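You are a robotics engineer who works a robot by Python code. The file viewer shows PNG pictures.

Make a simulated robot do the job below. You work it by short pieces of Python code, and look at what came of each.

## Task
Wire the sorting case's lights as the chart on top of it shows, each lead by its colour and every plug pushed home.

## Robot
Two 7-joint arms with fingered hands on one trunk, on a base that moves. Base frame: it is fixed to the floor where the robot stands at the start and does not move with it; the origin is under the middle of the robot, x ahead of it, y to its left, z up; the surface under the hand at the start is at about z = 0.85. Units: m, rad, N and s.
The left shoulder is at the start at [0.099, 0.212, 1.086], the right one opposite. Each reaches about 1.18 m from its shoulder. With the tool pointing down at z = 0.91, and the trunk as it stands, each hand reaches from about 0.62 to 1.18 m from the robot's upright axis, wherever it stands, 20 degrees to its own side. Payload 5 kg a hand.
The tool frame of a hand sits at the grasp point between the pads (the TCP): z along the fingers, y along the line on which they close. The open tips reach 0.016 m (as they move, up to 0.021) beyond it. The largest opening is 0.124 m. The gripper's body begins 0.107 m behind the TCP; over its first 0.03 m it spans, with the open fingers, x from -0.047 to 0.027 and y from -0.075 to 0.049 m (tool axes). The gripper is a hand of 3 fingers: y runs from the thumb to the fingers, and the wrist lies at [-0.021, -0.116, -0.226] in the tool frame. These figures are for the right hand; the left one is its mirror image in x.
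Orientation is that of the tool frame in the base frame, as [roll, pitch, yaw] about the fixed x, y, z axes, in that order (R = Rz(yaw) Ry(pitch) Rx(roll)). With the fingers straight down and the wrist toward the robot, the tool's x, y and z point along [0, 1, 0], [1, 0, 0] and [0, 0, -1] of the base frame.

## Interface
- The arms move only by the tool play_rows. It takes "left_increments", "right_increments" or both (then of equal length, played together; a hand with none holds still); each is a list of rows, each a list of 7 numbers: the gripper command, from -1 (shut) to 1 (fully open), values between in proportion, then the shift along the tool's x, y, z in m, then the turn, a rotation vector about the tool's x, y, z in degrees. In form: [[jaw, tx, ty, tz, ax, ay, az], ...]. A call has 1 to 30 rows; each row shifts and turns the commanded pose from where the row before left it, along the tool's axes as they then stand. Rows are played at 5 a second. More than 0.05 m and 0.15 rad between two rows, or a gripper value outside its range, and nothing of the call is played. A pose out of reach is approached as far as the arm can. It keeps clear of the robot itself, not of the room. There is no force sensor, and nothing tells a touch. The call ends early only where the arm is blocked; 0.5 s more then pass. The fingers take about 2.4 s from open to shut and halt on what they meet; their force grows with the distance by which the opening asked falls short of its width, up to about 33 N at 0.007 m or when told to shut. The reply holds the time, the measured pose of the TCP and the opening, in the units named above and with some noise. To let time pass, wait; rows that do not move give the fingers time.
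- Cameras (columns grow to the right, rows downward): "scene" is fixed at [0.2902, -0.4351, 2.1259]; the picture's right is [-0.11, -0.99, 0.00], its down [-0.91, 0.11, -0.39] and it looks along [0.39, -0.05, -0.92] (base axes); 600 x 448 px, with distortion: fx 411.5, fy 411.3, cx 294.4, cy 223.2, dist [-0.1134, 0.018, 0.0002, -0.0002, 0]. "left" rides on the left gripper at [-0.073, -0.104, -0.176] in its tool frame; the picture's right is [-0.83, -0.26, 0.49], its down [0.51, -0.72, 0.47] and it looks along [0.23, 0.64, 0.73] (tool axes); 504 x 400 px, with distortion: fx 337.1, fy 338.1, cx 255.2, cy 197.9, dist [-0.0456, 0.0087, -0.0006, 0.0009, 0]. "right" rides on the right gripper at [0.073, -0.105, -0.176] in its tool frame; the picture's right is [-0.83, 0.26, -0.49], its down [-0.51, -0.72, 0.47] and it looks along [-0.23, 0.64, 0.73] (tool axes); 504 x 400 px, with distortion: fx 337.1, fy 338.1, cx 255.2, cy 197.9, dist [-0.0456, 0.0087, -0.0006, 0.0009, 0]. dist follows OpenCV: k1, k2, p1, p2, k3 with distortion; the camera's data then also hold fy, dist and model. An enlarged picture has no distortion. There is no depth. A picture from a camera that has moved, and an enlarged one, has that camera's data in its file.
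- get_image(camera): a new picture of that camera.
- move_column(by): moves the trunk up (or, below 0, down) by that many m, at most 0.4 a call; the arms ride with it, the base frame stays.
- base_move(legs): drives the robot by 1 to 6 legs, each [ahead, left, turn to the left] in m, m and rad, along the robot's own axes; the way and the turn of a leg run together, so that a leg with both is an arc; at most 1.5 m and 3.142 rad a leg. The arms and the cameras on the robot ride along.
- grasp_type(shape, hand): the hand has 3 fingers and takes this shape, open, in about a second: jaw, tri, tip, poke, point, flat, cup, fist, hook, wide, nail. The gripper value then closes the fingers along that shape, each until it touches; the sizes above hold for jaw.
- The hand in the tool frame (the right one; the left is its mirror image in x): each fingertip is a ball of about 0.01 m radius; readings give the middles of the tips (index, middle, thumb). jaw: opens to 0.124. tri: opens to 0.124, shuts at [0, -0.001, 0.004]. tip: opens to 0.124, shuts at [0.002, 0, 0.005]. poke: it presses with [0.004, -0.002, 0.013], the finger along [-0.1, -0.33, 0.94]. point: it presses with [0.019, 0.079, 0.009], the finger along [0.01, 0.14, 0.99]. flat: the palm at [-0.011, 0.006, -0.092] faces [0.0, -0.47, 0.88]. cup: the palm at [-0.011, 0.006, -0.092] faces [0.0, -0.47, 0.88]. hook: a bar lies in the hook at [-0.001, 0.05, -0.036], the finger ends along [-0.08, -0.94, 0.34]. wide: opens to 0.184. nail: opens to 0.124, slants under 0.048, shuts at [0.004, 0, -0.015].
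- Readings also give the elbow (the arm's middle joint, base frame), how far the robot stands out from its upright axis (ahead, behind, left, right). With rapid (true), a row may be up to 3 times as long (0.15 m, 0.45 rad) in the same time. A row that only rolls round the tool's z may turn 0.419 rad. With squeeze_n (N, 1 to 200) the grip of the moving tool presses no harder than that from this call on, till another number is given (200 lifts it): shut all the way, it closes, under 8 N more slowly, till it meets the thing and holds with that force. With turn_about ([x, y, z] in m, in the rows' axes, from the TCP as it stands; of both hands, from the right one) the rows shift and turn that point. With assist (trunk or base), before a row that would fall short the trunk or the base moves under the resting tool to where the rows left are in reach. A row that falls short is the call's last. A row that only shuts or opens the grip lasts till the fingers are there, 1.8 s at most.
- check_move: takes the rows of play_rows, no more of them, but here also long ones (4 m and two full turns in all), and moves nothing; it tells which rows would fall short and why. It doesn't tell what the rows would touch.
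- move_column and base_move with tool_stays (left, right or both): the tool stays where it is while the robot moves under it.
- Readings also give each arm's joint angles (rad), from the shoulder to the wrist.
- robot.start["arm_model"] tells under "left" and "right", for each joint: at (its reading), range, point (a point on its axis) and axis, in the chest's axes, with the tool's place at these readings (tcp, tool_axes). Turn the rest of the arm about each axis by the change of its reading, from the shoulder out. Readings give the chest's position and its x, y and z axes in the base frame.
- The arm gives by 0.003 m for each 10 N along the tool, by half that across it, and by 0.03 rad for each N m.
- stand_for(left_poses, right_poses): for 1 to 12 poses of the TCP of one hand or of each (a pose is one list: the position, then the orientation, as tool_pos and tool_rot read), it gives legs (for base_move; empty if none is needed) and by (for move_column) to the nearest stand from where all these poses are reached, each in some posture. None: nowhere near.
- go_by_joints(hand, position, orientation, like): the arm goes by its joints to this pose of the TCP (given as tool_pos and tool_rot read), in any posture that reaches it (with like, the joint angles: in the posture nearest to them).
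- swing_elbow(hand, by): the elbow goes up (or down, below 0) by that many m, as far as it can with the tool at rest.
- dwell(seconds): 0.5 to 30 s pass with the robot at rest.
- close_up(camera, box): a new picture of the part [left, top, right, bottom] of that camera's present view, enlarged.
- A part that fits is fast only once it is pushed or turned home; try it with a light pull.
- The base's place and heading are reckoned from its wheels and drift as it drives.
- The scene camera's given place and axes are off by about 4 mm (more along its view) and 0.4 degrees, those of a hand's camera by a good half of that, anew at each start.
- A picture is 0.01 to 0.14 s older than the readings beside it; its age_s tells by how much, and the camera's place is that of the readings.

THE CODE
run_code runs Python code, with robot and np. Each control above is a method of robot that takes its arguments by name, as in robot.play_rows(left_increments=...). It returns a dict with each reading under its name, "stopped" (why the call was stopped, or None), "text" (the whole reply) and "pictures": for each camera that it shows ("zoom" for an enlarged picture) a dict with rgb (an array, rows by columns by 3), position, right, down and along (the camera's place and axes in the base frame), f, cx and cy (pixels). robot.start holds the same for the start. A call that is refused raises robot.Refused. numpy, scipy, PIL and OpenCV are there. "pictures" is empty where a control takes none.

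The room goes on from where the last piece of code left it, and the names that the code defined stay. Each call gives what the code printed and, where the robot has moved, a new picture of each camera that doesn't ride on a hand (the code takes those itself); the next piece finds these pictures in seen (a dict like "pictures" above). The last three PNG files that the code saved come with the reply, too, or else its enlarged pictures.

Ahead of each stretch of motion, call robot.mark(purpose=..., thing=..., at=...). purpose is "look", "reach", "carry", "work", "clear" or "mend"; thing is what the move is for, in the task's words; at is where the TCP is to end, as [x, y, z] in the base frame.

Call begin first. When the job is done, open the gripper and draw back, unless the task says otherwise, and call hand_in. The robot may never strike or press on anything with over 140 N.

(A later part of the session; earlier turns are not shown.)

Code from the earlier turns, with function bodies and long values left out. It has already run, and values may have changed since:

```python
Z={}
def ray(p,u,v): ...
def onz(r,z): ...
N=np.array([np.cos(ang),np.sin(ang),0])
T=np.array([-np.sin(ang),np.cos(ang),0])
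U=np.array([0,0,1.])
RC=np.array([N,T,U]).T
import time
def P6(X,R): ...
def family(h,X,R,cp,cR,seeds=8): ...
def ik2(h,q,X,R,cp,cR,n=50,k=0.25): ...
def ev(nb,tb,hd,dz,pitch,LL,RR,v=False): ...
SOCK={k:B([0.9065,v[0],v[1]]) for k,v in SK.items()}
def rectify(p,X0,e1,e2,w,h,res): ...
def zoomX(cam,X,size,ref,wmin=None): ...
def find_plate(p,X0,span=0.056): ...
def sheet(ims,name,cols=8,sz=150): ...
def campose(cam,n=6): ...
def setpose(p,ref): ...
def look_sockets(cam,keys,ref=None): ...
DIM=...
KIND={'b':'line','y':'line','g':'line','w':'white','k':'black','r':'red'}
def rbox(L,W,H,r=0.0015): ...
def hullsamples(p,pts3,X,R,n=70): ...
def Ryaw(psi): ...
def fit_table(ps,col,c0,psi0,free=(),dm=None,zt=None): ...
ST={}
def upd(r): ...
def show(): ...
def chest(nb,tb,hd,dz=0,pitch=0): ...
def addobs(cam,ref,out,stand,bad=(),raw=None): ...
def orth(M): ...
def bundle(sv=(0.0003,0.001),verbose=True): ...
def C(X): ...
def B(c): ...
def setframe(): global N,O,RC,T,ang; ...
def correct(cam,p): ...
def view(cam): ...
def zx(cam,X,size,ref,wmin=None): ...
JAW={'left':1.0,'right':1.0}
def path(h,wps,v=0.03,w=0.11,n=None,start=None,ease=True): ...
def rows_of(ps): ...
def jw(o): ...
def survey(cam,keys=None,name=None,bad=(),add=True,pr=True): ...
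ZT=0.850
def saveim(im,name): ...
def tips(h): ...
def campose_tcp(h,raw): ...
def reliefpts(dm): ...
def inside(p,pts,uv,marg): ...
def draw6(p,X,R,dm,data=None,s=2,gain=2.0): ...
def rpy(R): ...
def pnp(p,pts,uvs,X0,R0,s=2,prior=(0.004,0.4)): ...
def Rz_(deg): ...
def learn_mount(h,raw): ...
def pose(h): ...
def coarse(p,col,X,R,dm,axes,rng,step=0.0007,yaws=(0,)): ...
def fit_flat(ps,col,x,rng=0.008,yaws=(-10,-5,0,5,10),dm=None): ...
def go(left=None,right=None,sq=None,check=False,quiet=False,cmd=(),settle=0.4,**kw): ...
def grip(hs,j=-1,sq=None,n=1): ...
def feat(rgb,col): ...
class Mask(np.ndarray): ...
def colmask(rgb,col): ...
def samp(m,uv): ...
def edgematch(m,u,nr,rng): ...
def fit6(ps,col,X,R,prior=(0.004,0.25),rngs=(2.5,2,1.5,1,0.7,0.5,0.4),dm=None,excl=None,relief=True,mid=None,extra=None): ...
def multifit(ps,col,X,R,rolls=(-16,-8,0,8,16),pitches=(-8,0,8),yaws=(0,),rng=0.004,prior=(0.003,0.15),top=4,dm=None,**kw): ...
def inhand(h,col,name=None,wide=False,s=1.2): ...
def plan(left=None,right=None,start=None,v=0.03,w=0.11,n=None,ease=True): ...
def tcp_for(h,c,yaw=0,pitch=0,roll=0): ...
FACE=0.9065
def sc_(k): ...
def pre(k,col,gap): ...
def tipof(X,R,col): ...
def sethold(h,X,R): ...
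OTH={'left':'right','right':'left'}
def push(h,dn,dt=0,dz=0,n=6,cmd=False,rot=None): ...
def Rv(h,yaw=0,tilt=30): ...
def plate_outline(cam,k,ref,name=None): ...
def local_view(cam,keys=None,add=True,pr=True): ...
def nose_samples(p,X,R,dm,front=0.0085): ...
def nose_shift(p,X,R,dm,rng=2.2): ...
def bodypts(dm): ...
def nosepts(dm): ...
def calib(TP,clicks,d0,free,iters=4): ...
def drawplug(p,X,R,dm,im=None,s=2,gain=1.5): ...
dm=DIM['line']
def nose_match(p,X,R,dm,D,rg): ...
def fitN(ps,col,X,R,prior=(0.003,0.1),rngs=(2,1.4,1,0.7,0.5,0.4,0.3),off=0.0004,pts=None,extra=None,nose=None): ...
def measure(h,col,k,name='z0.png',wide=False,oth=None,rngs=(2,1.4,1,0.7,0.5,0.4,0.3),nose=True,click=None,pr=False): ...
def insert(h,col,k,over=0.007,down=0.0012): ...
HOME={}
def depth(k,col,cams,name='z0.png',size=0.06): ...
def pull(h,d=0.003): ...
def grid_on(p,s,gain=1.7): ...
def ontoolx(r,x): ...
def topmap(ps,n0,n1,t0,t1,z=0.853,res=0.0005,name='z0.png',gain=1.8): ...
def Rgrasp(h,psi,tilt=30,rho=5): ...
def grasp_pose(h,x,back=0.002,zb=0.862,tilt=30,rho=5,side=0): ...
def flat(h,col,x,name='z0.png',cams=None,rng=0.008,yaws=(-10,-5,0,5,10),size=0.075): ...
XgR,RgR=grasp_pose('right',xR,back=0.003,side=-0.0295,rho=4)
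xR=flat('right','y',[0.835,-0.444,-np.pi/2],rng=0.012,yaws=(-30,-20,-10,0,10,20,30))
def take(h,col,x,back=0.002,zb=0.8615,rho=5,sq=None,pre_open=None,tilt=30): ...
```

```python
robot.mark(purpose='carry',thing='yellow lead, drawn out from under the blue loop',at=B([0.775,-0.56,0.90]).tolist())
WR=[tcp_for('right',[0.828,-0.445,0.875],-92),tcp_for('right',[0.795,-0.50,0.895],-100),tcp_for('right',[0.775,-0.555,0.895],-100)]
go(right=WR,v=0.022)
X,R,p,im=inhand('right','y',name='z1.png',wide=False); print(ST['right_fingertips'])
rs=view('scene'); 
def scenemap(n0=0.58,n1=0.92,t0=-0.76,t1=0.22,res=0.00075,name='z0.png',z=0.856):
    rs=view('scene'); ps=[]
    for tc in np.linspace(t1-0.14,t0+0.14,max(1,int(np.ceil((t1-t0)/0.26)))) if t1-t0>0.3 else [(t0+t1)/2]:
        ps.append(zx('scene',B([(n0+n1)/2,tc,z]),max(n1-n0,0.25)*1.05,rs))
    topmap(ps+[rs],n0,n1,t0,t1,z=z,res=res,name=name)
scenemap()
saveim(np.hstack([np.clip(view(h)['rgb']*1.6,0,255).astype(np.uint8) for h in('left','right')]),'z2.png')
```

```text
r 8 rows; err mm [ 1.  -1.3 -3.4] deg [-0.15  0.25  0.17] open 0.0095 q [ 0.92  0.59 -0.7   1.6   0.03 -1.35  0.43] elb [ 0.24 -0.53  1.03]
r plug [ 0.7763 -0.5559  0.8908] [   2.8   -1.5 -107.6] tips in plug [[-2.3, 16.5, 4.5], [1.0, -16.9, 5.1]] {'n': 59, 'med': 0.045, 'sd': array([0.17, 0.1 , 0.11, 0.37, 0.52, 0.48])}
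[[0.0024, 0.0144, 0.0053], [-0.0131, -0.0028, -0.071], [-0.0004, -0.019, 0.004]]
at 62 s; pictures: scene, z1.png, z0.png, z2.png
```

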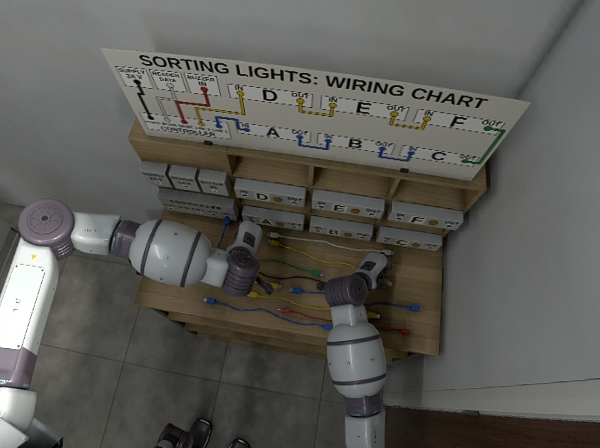

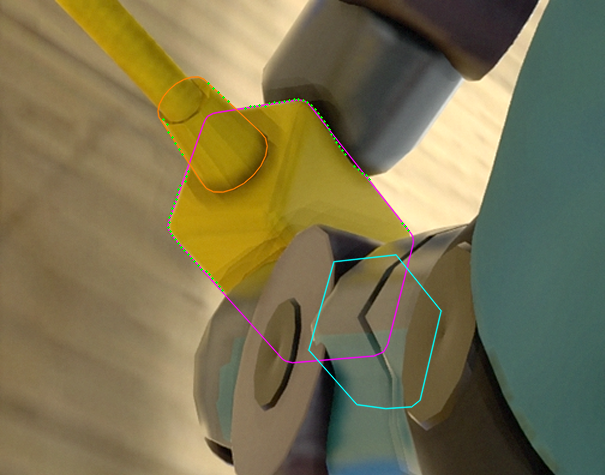

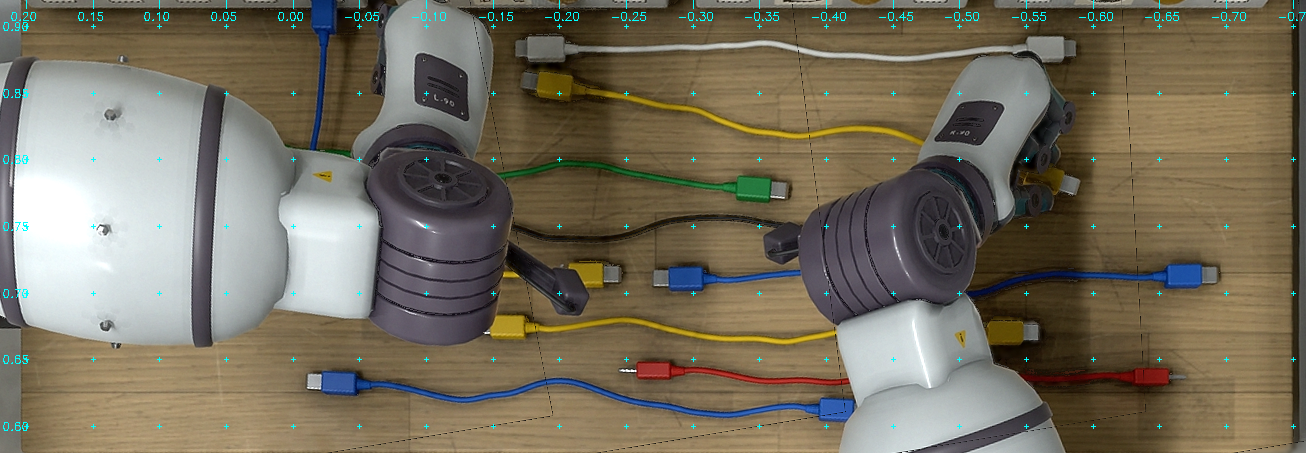

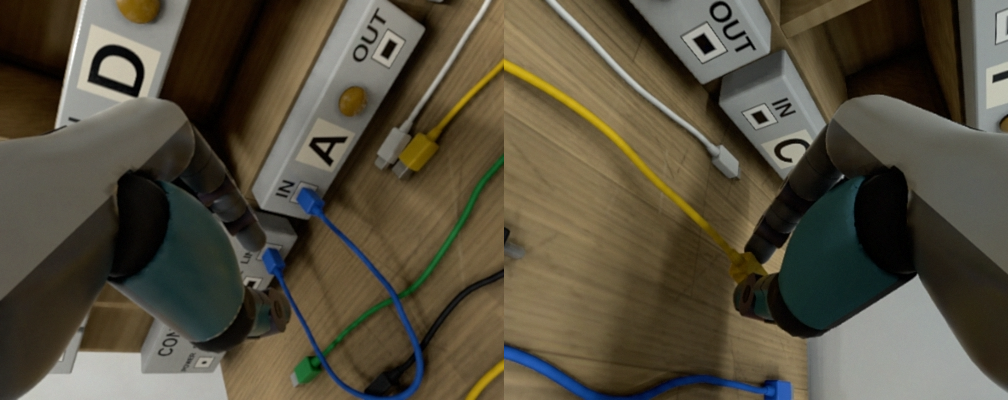

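```python
robot.mark(purpose='reach',thing='yellow lead, left plug',at=B([0.83,-0.25,0.865]).tolist())
WR=[tcp_for('right',[0.765,-0.58,0.915],-88),tcp_for('right',[0.76,-0.60,0.93],-68)]
WL=[(B([0.80,-0.19,0.965]),Rgrasp('left',np.radians(75)),jw(0.04)),(B([0.805,-0.255,0.915]),Rgrasp('left',np.radians(72)),jw(0.055))]
go(left=WL,right=WR,v=0.02)
scenemap(0.66,0.92,-0.5,-0.05,res=0.0005)
saveim(np.hstack([np.clip(view(h)['rgb']*1.6,0,255).astype(np.uint8) for h in('left','right')]),'z2.png')
```

```text
l 11 rows; err mm [ 0.8 -1.2  0.3] deg [-0.02 -0.02  0.28] open 0.0532 q [ 1.66  0.2  -1.84  1.5   0.58 -1.59  1.3 ] elb [0.63 0.12 1.25]
r 11 rows; err mm [-0.1  1.3  2.6] deg [-0.15 -0.37 -0.26] open 0.0075 q [ 0.95  0.89 -0.72  1.64  0.74 -0.88 -0.27] elb [ 0.17 -0.62  1.11]
at 64 s; pictures: scene, z0.png, z2.png
```

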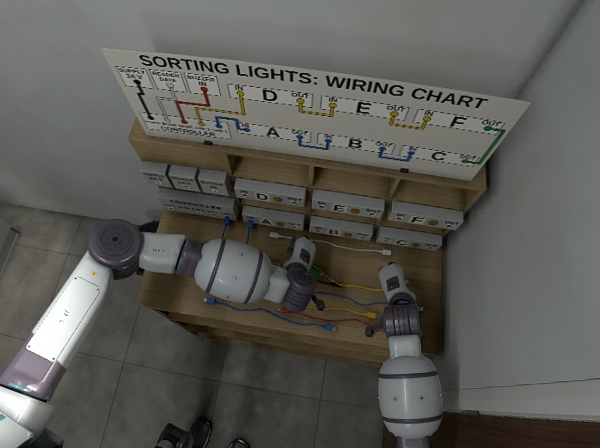

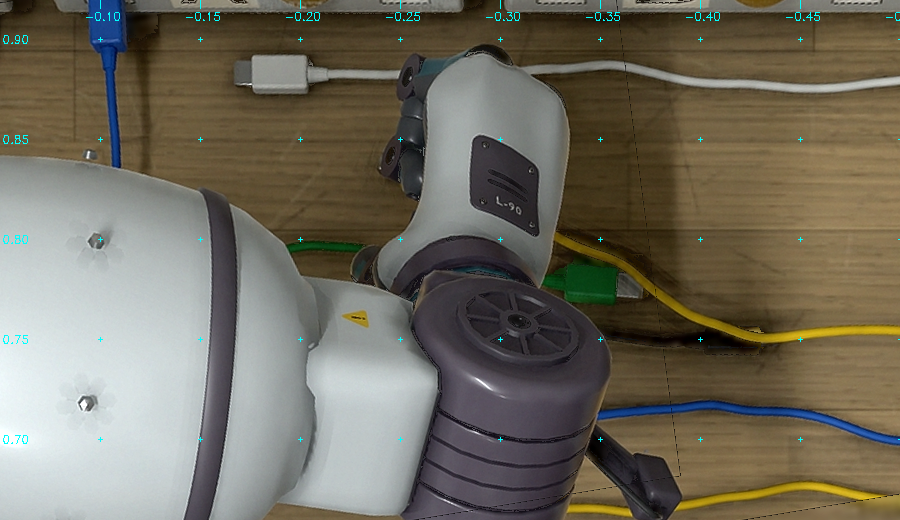

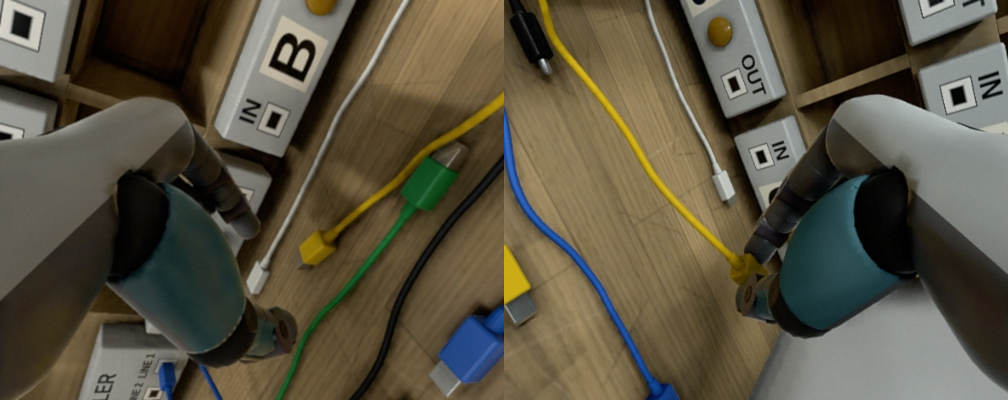

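```python
vl=local_view('left',pr=False)
def px(v,u,w,z=0.857): return C(onz(ray(v,u,w),z))
c0=px(vl,317,248); c1=px(vl,360,210,0.855); print(c0,c1,'green',[px(vl,*q,0.852).round(3) for q in[(375,255),(340,292),(318,320)]])
xL=flat('left','y',[c0[0],c0[1],np.arctan2(c0[1]-c1[1],c0[0]-c1[0])],yaws=(-15,-10,-5,0,5,10,15))
```

```text
[ 0.8297 -0.2638  0.857 ] [ 0.8134 -0.3079  0.855 ] green [array([ 0.786, -0.291,  0.852]), array([ 0.794, -0.253,  0.852]), array([ 0.797, -0.223,  0.852])]
flat y [ 0.8297 -0.2642] 67.0 135 0.91
at 64 s; pictures: z0.png
```

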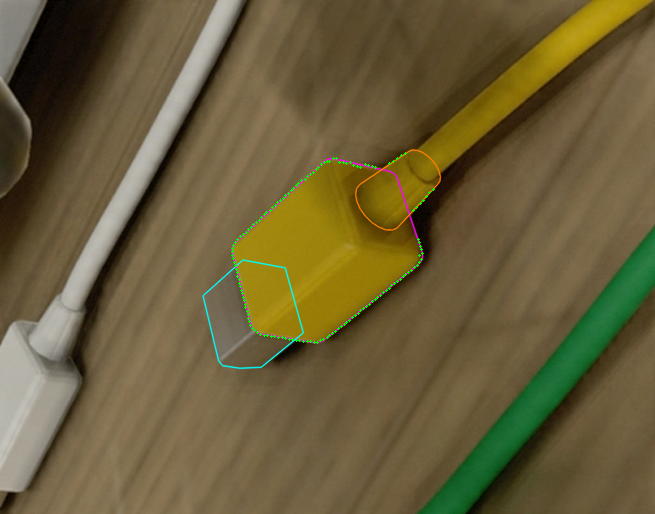

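```python
take('left','y',xL,sq=20,pre_open=0.025,zb=0.8612)
X,R,p,im=inhand('left','y',name='z0.png',wide=False)
```

```text
l 6 rows; err mm [0.9 0.3 2.6] deg [-0.03  0.23 -0.02] open 0.024 q [ 1.61  0.18 -1.87  1.4   0.53 -1.44  1.24] elb [0.63 0.11 1.23]
[[0.8412, -0.274, 0.8645], [0.8137, -0.2584, 0.8649]]
l open 0.0075 tips [-0.0028, 0.0132, 0.0056] [0.0032, -0.0166, 0.0033] dev [-1.   0.2  2.1]
[[0.84, -0.273, 0.8622], [0.8138, -0.2575, 0.8646]]
l plug [ 0.8275 -0.2644  0.8592] [ 1.6  0.4 62.8] tips in plug [[-2.0, -14.9, 3.3], [-0.2, 15.4, 4.9]] {'n': 71, 'med': 0.023, 'sd': array([0.15, 0.12, 0.12, 0.29, 0.24, 0.23])}
at 68 s; pictures: scene, z0.png
```

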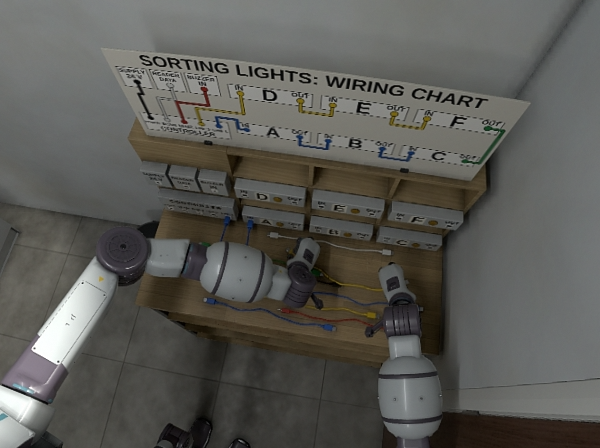

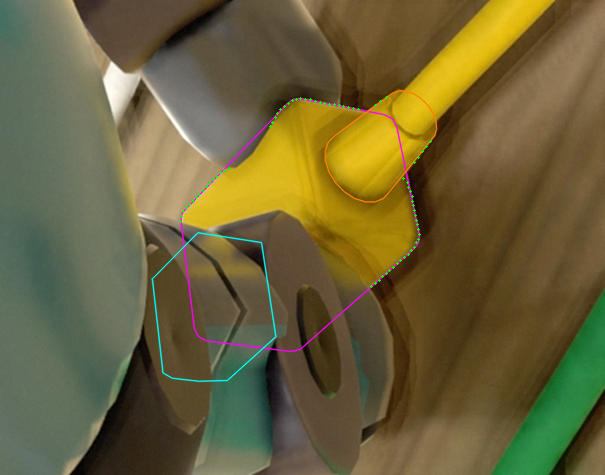

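```python
_=inhand('right','y')
WL=[tcp_for('left',[0.826,-0.262,0.895],62),tcp_for('left',[0.81,-0.20,0.99],42),tcp_for('left',[0.825,-0.01,0.99],4),tcp_for('left',pre('L2','y',0.007))]
WR=[tcp_for('right',[0.765,-0.585,0.95],-65),tcp_for('right',[0.79,-0.46,1.02],-42),tcp_for('right',[0.815,-0.22,1.03],-6),tcp_for('right',[0.841,-0.143,0.975],0)]
robot.mark(purpose='carry',thing='yellow lead to LINE 2 and D IN',at=WL[-1][0].tolist())
go(left=WL,right=WR)
X,R=measure('left','y','L2',pr=True)
```

```text
r plug [ 0.7585 -0.5993  0.9337] [ -3.8   1.1 -61.2] tips in plug [[-0.4, 15.2, 4.5], [1.9, -15.3, 3.0]] {'n': 69, 'med': 0.035, 'sd': array([0.16, 0.17, 0.15, 0.32, 0.2 , 0.19])}
l 22 rows; err mm [ 1.2  1.9 -1.6] deg [ 0.44  0.13 -0.02] open 0.0068 q [ 1.92  0.94 -2.23  1.75  0.61 -0.14  0.3 ] elb [0.57 0.45 1.35]
r 22 rows; err mm [-3.   0.1 -0.3] deg [0.1  0.21 0.3 ] open 0.0091 q [ 1.18  0.44 -0.97  1.58  1.34 -0.96 -1.12] elb [ 0.36 -0.49  1.09]
   left tie Dout[-1.3  0.4] BUZZ[-0.5 -0.4] Aout[-1.3 -0.3] bad []
  own [-0.6  0.6  1.9] tip [-4.2  1.9 -4.2] 74
   right tie SUP[-1.7 -0.8] L2[-1.4 -0.4] L1[-1.3 -0.5] Ain[-1.1 -0.4] bad []
  two [-0.3 -0.5  2.7] tip [-4.4  2.4 -3.6] [78, 60] 97
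  nose shift mm [0.1 0.2] score 0.43 0.35
l L2 plug [-0.  -0.5  2.6] tip-sock [-4.2  2.1 -3.5] tips [[-3.7, -15.5, 5.3], [-2.4, 15.9, 5.3]] [79, 96] 120 [0.2 0.2 0.1 0.2]
at 73 s; pictures: scene, z0.png
```

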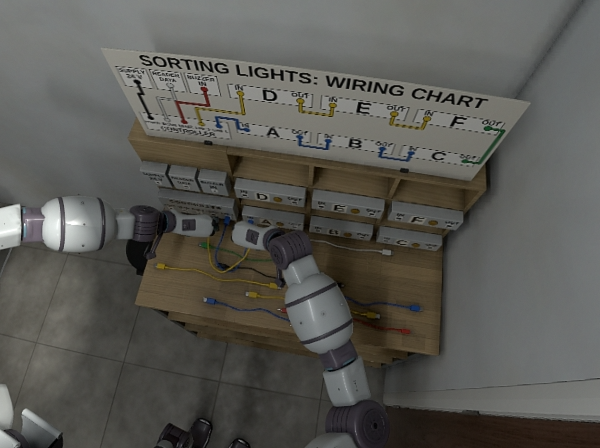

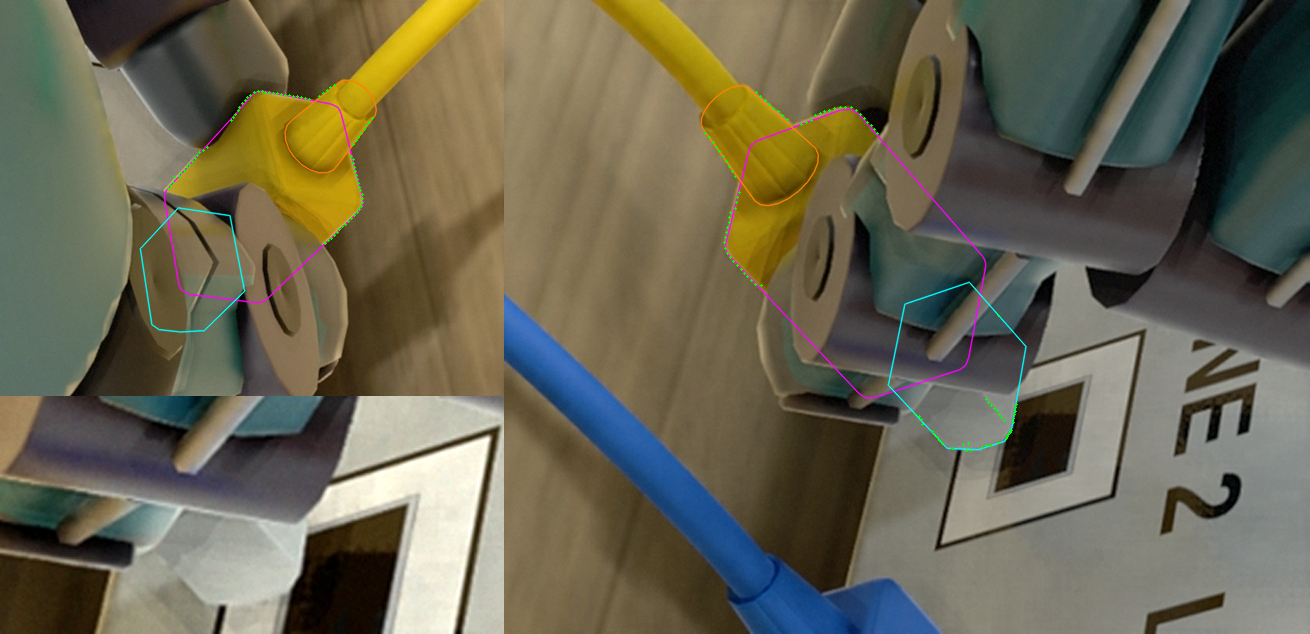

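```python
def align(h,col,k,gap=0.002,roll=0,**kw):
    robot.mark(purpose='work',thing=f'{NAME[col]} plug into {LABEL[k]}',at=tcp_for(h,pre(k,col,-DIM[KIND[col]]['nl']),roll=roll)[0].tolist())
    go(**{h:[tcp_for(h,pre(k,col,gap),roll=roll)]},v=0.004,w=0.04)
    X,R=measure(h,col,k,**kw); e=(tipof(X,R,col)-SOCK[k])@RC; a_=rpy(R)
    return abs(e[1])<0.0015 and abs(e[2])<0.0018 and -0.005<e[0]<0.0 and abs(a_[0]-roll)<3 and np.abs(a_[1:]).max()<2.5
NAME=dict(b='blue',y='yellow',g='green',w='white',k='black',r='red')
LABEL=dict(SUP='SUPPLY 24 V',READ='READER DATA',BZR='BUZZER IN',POW='POWER',SCAN='SCAN',BUZZ='BUZZ',L2='LINE 2',L1='LINE 1',**{a_+b_:f'{a_} {b_.upper()}' for a_ in 'ABCDEF' for b_ in('in','out')})
def seat(h,col,k,cams=None,**kw):
    cams=cams or [OTH[h],h]
    insert(h,col,k,**kw); g=depth(k,col,cams,name='z1.png')
    if g<0.0007:
        pull(h); g=depth(k,col,cams,name='z1.png')
    return g
if align('left','y','L2'): g=seat('left','y','L2')
```

```text
l 2 rows; err mm [ 1.3 -1.4  0.6] deg [-0.21 -0.09 -0.23] open 0.0068 q [ 1.99  0.9  -2.33  1.73  0.64 -0.05  0.28] elb [0.58 0.44 1.37]
  own [-0.7  0.8 -0.6] tip [-1.8 -1.2 -0.7] 74
  two [-0.5 -0.2  0.1] tip [-1.8 -1.  -0.2] [77, 59] 101
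  nose shift mm [0.3 0.5] score 0.76 0.62
l L2 plug [-0.2 -0.2 -0.1] tip-sock [-1.6 -1.4 -0.2] tips [[-3.2, -15.1, 6.6], [-1.4, 15.8, 6.2]] [78, 116] 144 [0.2 0.2 0.1 0.3]
l 8 rows; err mm [-7.  -0.5  0.5] deg [-0.07  0.23 -0.01] open 0.0087 q [ 2.01  0.86 -2.38  1.67  0.66 -0.    0.3 ] elb [0.59 0.43 1.38]
L2 gap mm 0.69 each [0.4, -1.2] [-1.1  0.7 -0.5] [66, 78] 101 [ 0.1  0.3 -0.1  0.1]
l 3 rows; err mm [ 1.1  0.8 -2.2] deg [0.04 0.02 0.23] open 0.0083 q [ 2.    0.88 -2.35  1.69  0.65 -0.02  0.29] elb [0.58 0.43 1.37]
L2 gap mm 0.73 each [1.6, -0.4] [-0.2 -0.7 -2.3] [59, 77] 96 [ 0.1  0.3 -0.1  0. ]
at 77 s; pictures: scene, z0.png, z1.png
```

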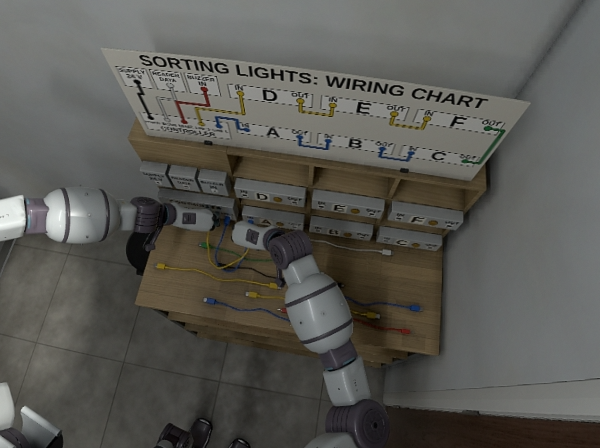

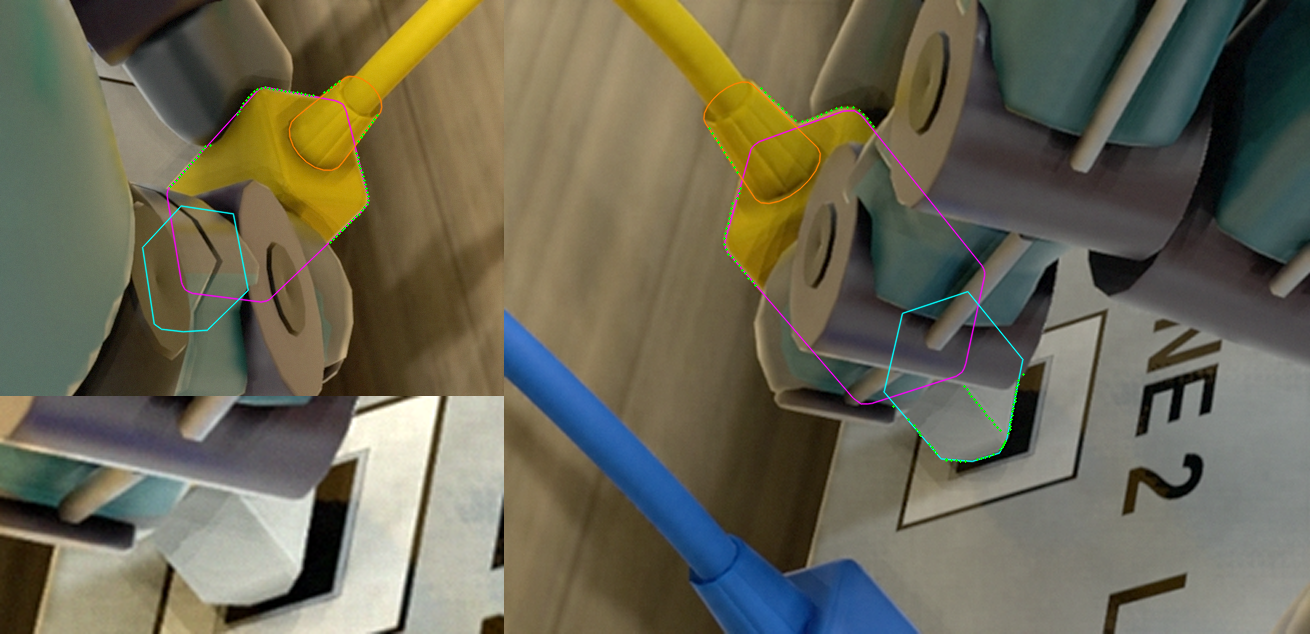

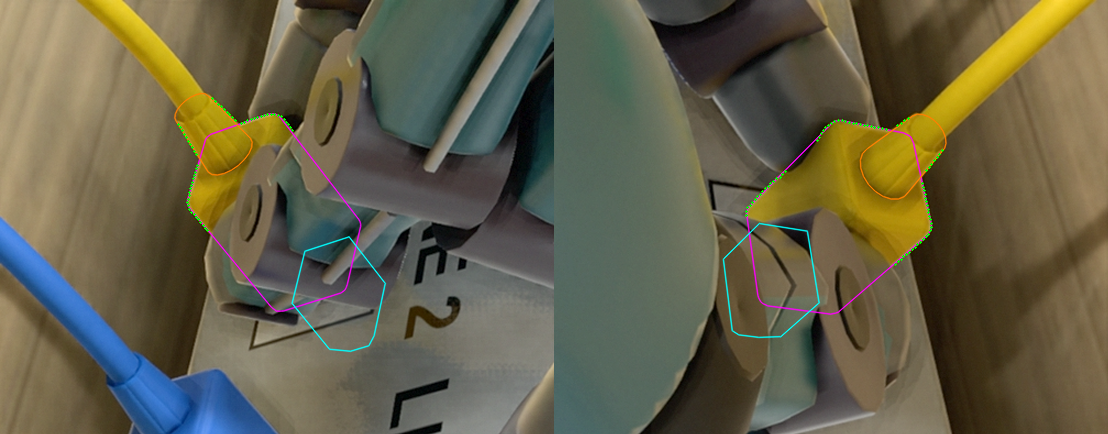

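```python
local_view('right'); local_view('left')
depth('L1','b',['right'],name=None); depth('L2','y',['right'],name=None); depth('L2','y',['left'],name=None); depth('Ain','b',['left'],name=None)
vr=local_view('right',pr=False); vl=local_view('left',pr=False); home=SOCK['L2']-N*dm['L']/2
saveim(np.hstack([draw6(zx(c_,home,0.04,v_),home,RC,dm,s=1.35,gain=1.7) for c_,v_ in(('right',vr),('left',vl))]),'z0.png')
```

```text
right tie SUP[-1.5 -0.9] L1[-1.3 -0.8] Ain[-1.1 -0.9] bad []
   left tie Din[-0.5 -0.5] Dout[-0.8 -0.4] BUZZ[-0.3 -1.2] Ain[-0.9 -1. ] Aout[-1.3 -0.9] bad []
L1 gap mm 0.24 each [-0.8] [ 1.1 -0.2 -0.1] [158] 100 [0.1 0. ]
L2 gap mm 1.09 each [1.6] [ 0.8  0.7 -0.4] [57] 43 [0.  0.1]
L2 gap mm 1.01 each [0.0] [-0.2 -0.8 -2.2] [76] 54 [-0.3  0.2]
Ain gap mm 0.61 each [0.0] [-2.2 -0.1  1. ] [162] 120 [0.  0.2]
at 77 s; pictures: z0.png
```

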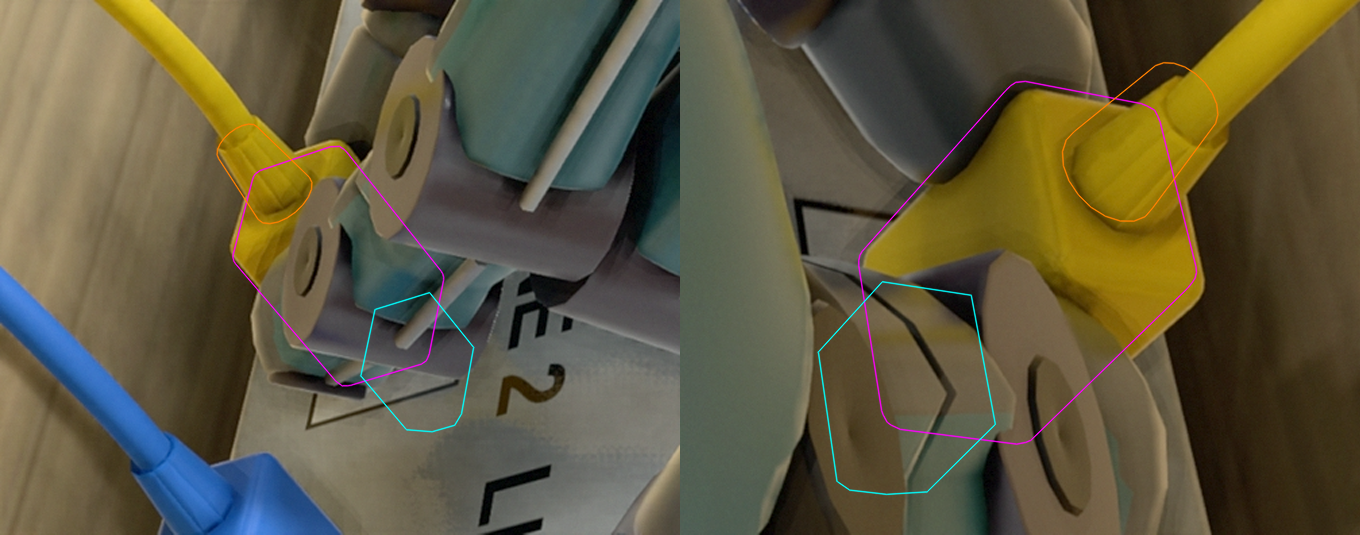

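```python
X,R=HOME['left']
go(left=[(X+0.010*N-0.0015*U,R)],v=0.003,cmd=('left',),ease=False,sq=30)
g=depth('L2','y',['right','left'],name='z1.png'); depth('L2','y',['right'],name=None)
```

```text
l 5 rows; err mm [-10.1  -1.2   0.5] deg [ 0.14  0.32 -0.01] open 0.0076 q [ 2.02  0.86 -2.38  1.67  0.67  0.    0.3 ] elb [0.59 0.42 1.38]
L2 gap mm 0.54 each [-0.8, 0.0] [-0.3  0.7 -0.4] [65, 76] 100 [ 0.1  0.4 -0.1 -0.1]
L2 gap mm 0.39 each [-0.8] [0.4 1.  0.1] [65] 48 [0.  0.1]
at 78 s; pictures: scene, z1.png
```

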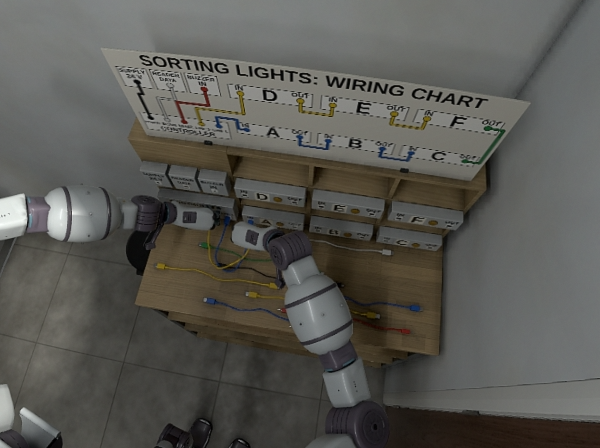

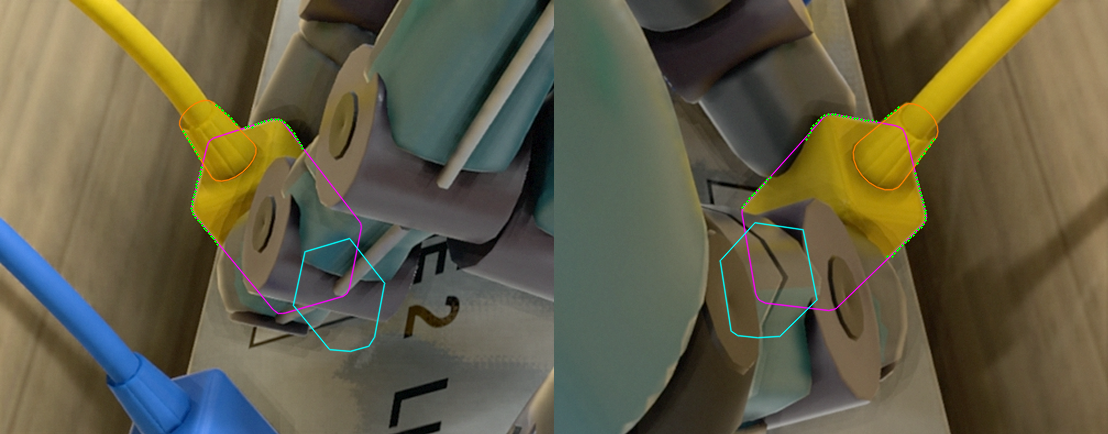

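```python
def release(h,col,k,o=0.03,back=False):
    X,R=HOME[h]; robot.mark(purpose='clear',thing=f'{NAME[col]} plug in {LABEL[k]}',at=(X-0.04*R[:,2]).tolist())
    if back: go(**{h:[(X,R)]},v=0.005,cmd=(h,),ease=False,quiet=True)
    r=upd(robot.play_rows(**{h+'_increments':[[jw(o),0,0,0,0,0,0]]})); JAW[h]=jw(o); time.sleep(0.2)
    return pose(h)
def viewer(h,k,dn=-0.0665,dt=0.157,dz=0.083):
    s=1 if h=='left' else -1; return B(sc_(k)+[dn,s*dt,dz]),Rv(h)
X,R=release('left','y','L2',back=True)
robot.mark(purpose='carry',thing='yellow plug to D IN',at=tcp_for('right',pre('Din','y',0.006))[0].tolist())
WL=[(X-0.04*R[:,2],R),(B([0.845,0.05,1.04]),Rv('left')),viewer('left','Din')]
WR=[tcp_for('right',[0.841,-0.143,0.98],0),tcp_for('right',[0.845,-0.135,1.03],0),tcp_for('right',pre('Din','y',0.007))]
go(left=WL,right=WR)
X,R=measure('right','y','Din',pr=True)
depth('L2','y',['right','scene'],name='z1.png')
```

```text
l 11 rows; err mm [-2.   2.7 -0.5] deg [-0.34  0.06  0.04] open 0.0305 q [ 2.33  1.11 -2.15  1.96  1.64 -0.57 -0.64] elb [0.5  0.52 1.44]
r 11 rows; err mm [-0.3  1.1 -2.4] deg [-0.35  0.13 -0.16] open 0.0082 q [ 1.33  0.35 -0.97  1.52  1.34 -1.04 -1.02] elb [ 0.41 -0.47  1.14]
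   right tie SUP[-1.   0.9] READ[-0.9  0.9] SCAN[-0.8  0.9] BUZZ[-0.7  0.9] L2[-0.7  0.8] L1[-0.7  0.9] Ain[-0.6  0.7] bad []
  own [ 0.1 -0.8  2.9] tip [-6.9  2.6 -2.5] 62
   left tie READ[-0.6 -0.7] BZR[-0.9 -0.6] Din[-1.3 -0.3] SCAN[-1.  -1.9] BUZZ[-1.2 -1.7] L2[-1.5 -1.6] L1[-1.7 -1.3] bad []
  two [ 0.7 -1.9  2.2] tip [-4.9  3.5 -3.4] [82, 58] 101
  nose shift mm [-0.2  0.4] score 0.51 0.5
r Din plug [ 0.3 -1.9  2.4] tip-sock [-4.9  3.7 -3.3] tips [[-1.3, 13.9, 5.5], [-1.3, -17.1, 6.0]] [83, 88] 112 [0.  0.  0.  0.1]
L2 gap mm 0.26 each [0.0, 0.0] [-1.1  1.   0.1] [98, 149] 169 [-0.1  0.3  0.1 -0. ]
at 84 s; pictures: scene, z0.png, z1.png
```

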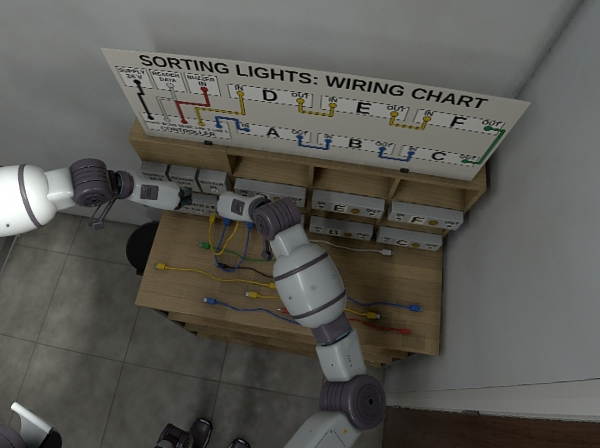

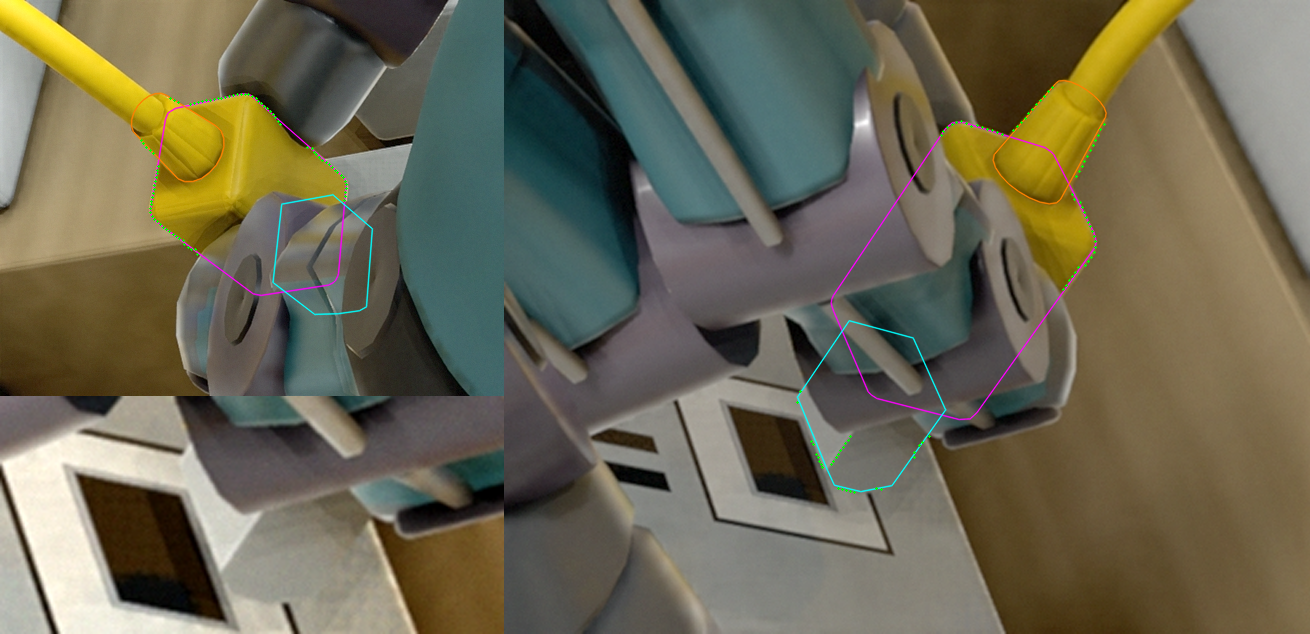

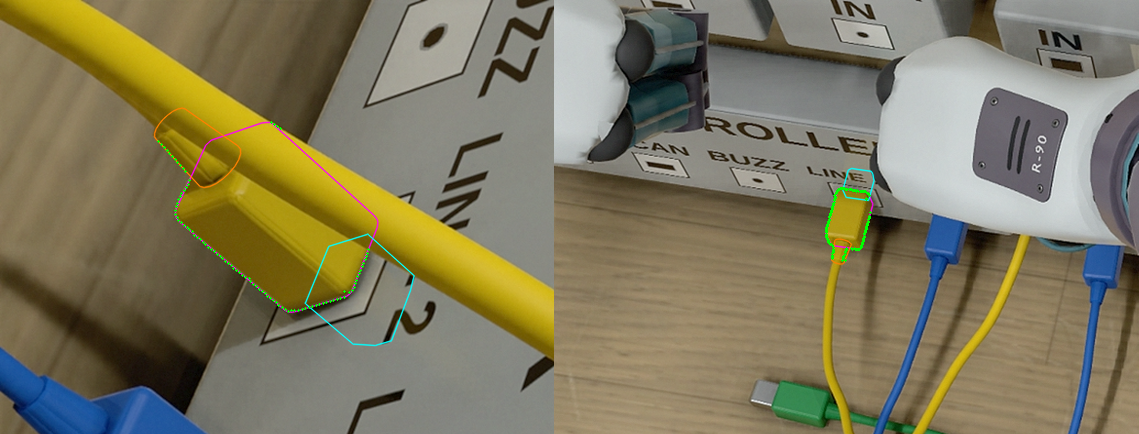

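```python
def knuckle(h,k,col,roll=0):
    X,R=tcp_for(h,pre(k,col,-DIM[KIND[col]]['nl']),roll=roll); s=1 if h=='left' else -1
    pts=np.array([[s*0.029,0.044,-0.055],[s*0.029,0.012,-0.035],[s*0.011,0.027,-0.013],[s*0.013,-0.025,-0.018]])
    c=np.array([C(X+R@p) for p in pts]); c[:,0]+=0.011*np.sqrt(1-(R[:,0]@N)**2)
    print('knuckle clearance mm',((FACE-c[:,0])*1e3).round(0),'at t,z',c[0,1:].round(3),'tool z',(R[:,2]@RC).round(2),'y',(R[:,1]@RC).round(2))
knuckle('right','Din','y')
if align('right','y','Din'): g=seat('right','y','Din',over=0.008)
```

```text
knuckle clearance mm [ 6.  1.  4. 11.] at t,z [-0.073  1.153] tool z [ 0.48  0.04 -0.88] y [0.13 0.99 0.11]
r 2 rows; err mm [ 0.6 -0.  -0.6] deg [ 0.16 -0.11  0.04] open 0.0082 q [ 1.35  0.35 -0.98  1.5   1.32 -1.06 -0.96] elb [ 0.41 -0.47  1.15]
  own [0.9 0.8 0.6] tip [-2.6 -1.2  0.8] 77
  two [-0.7 -1.  -0.8] tip [-1.3 -1.2  0.7] [85, 56] 97
  nose shift mm [-1.   2.1] score 0.58 0.56
r Din plug [ 0.2 -0.4  0.2] tip-sock [-1.6 -0.4  0.7] tips [[-1.1, 14.4, 4.4], [-1.2, -16.5, 4.9]] [85, 107] 108 [-0.1  0.3  0.1  0.4]
r 8 rows; err mm [-5.7 -0.3  2.4] deg [ 0.02  0.21 -0.1 ] open 0.0087 q [ 1.36  0.32 -0.97  1.44  1.33 -1.06 -1.  ] elb [ 0.43 -0.45  1.15]
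Din gap mm 0.34 each [-0.8, -0.4] [ 0.3 -0.   0.2] [61, 84] 105 [ 0.1  0.3  0.2 -0.2]
r 3 rows; err mm [ 3.6 -0.1 -1.3] deg [-0.02 -0.11 -0.18] open 0.0086 q [ 1.35  0.33 -0.97  1.46  1.32 -1.06 -0.99] elb [ 0.42 -0.46  1.15]
Din gap mm 0.57 each [0.4, 0.4] [-0.3 -1.3  1.5] [53, 85] 107 [ 0.   0.3  0.1 -0.2]
at 88 s; pictures: scene, z0.png, z1.png
```

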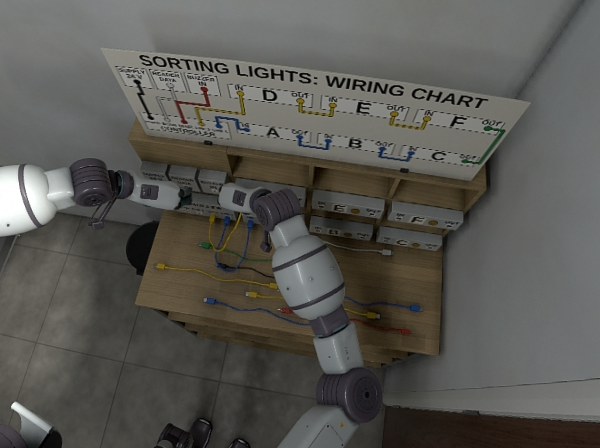

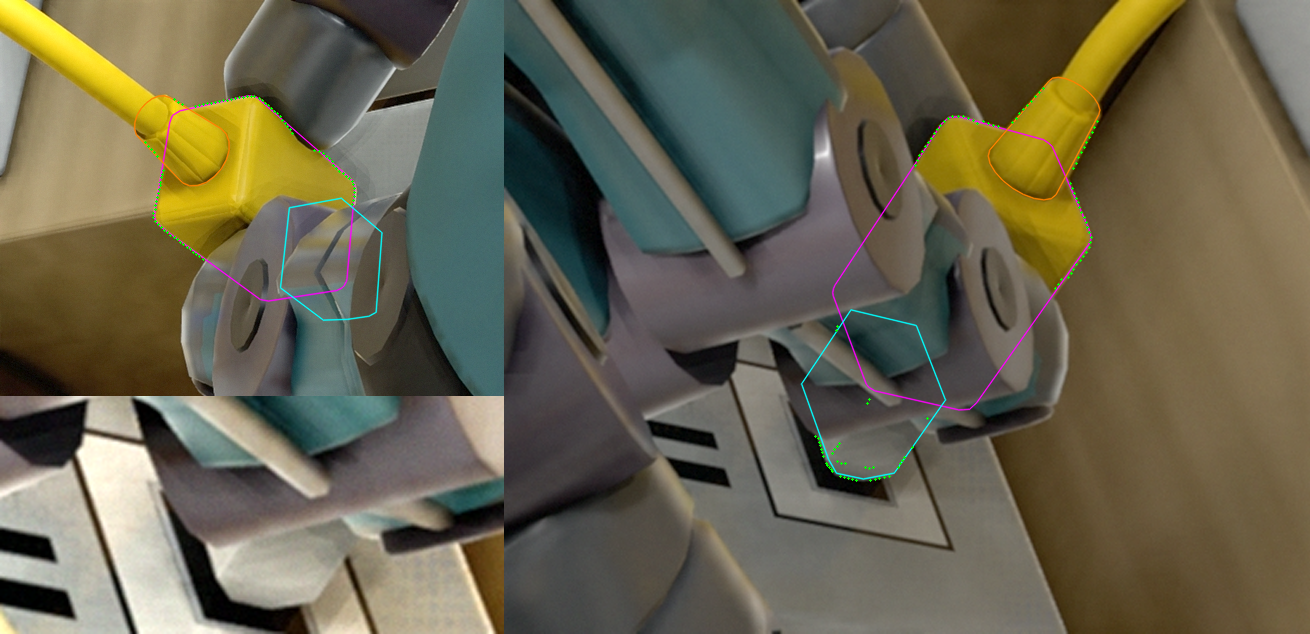

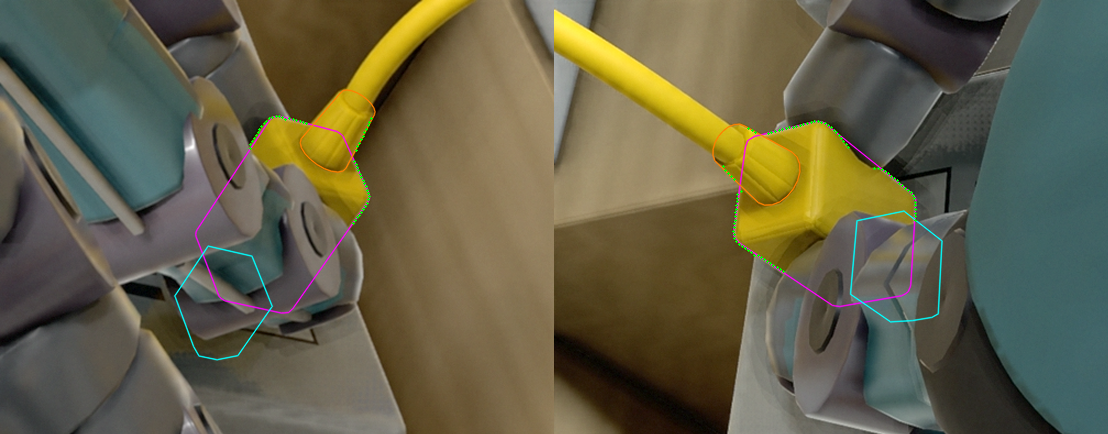

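```python
X,R=release('right','y','Din')
rs=view('scene'); p=zx('scene',B([0.645,-0.62,0.856]),0.12,rs)
topmap([zx('scene',B([0.65,-0.6,0.856]),0.25,rs),correct('scene',Z[1]),correct('scene',Z[0])],0.58,0.73,-0.72,-0.45,z=0.853,res=0.0004,name='z1.png')
topmap([correct('scene',Z[1]),correct('scene',Z[0])],0.58,0.73,-0.45,-0.13,z=0.853,res=0.0003,name='z0.png')
DIM['red'].update(r=0.0016,rl=0.010,r0=0.00398,r1=0.00295); DIM['black'].update(r=0.0016,rl=0.010,r0=0.00398,r1=0.00295); DIM['white'].update(r=0.0016,rl=0.010,r0=0.00398,r1=0.00295)
xR=flat('right','r',[0.636,-0.643,-np.pi/2],cams=['scene'],name='z2.png')
```

```text
flat r [ 0.6372 -0.6431] -91.1 103 1.0
at 90 s; pictures: scene, z1.png, z0.png, z2.png
```

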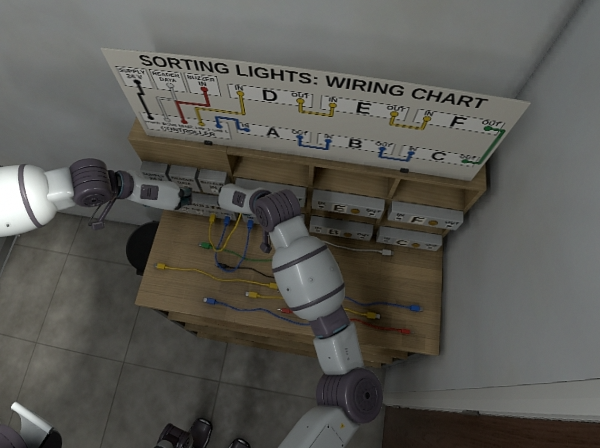

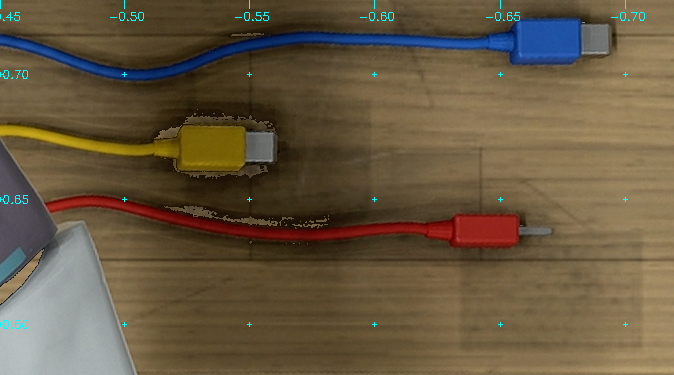

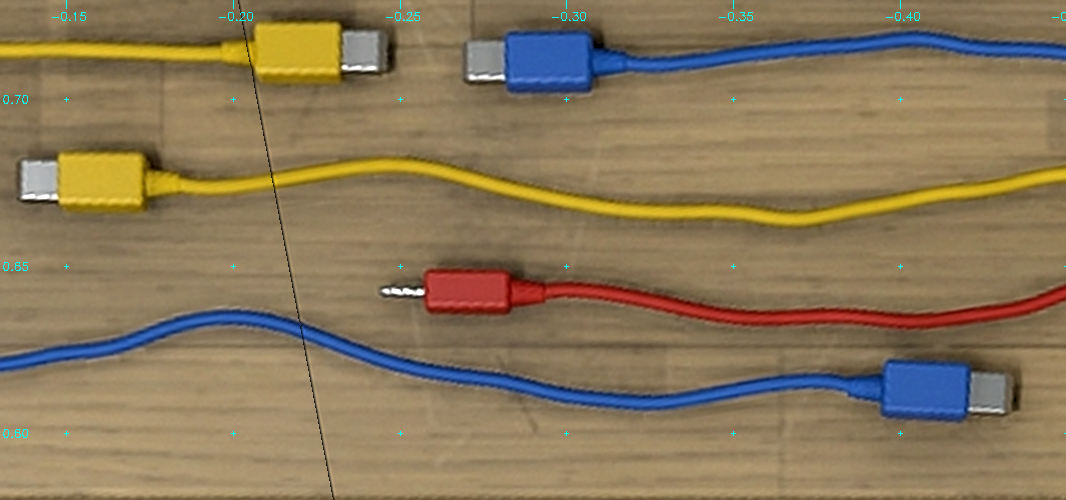

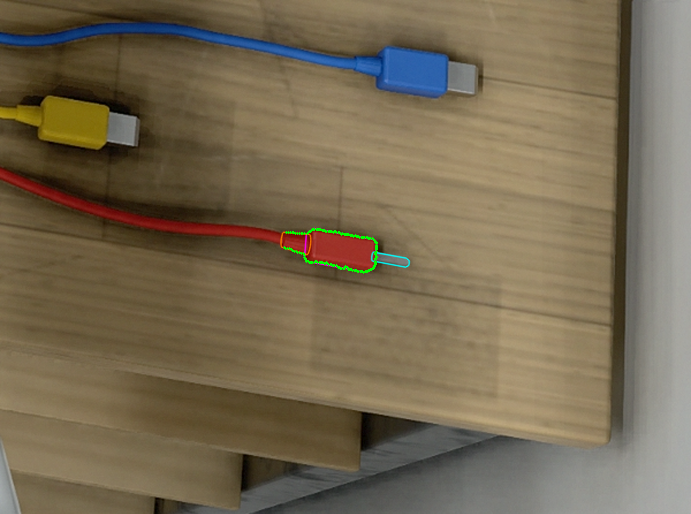

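```python
TILT=32
XgR,RgR=grasp_pose('right',xR,back=0.003,tilt=TILT)
X,R=pose('right'); XL,RL=pose('left')
robot.mark(purpose='reach',thing='red lead, right plug',at=XgR.tolist())
WR=[(X-0.04*R[:,2],R),(B([0.76,-0.33,1.08]),Rv('right',-30)),(B([0.66,-0.57,0.97]),Rgrasp('right',-np.radians(78))),(XgR+0.03*U+0.008*T,RgR,jw(0.03))]
WL=[(XL-0.01*N,RL),(B([0.76,0.04,1.17]),Rv('left',12)),(B([0.66,-0.09,1.09]),Rv('left',50)),(B([0.645,-0.21,0.98]),Rgrasp('left',np.radians(75),TILT))]
go(left=WL,right=WR,check=True)
go(left=WL,right=WR)
xR=flat('right','r',xR,cams=['right','scene'])
depth('Din','y',['scene'],name='z1.png')
```

```text
30 rows: every row is in reach
left fingertips at the last pose, as now bent (base frame): [[0.589, -0.385, 0.975], [0.549, -0.386, 1.032], [0.544, -0.359, 0.972]]
right fingertips at the last pose, as now bent (base frame): [[0.473, -0.786, 0.892], [0.446, -0.756, 0.951], [0.423, -0.773, 0.89]]
l 30 rows; err mm [-0.7  0.5 -1.6] deg [ 0.39 -0.06 -0.33] open 0.0305 q [ 1.88  0.17 -2.    1.92  0.85 -1.84  1.66] elb [0.64 0.1  1.35]
r 30 rows; err mm [0.6 2.5 0.1] deg [0.2  0.07 0.53] open 0.0295 q [ 0.73  1.03 -0.72  1.88  0.27 -1.06  0.41] elb [ 0.08 -0.64  1.12]
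flat r [ 0.6375 -0.6434] -90.6 102 0.89
Din gap mm 0.82 each [0.8] [-1.2 -0.2  1.2] [126] 78 [-0.2 -0. ]
at 96 s; pictures: scene, z0.png, z1.png
```

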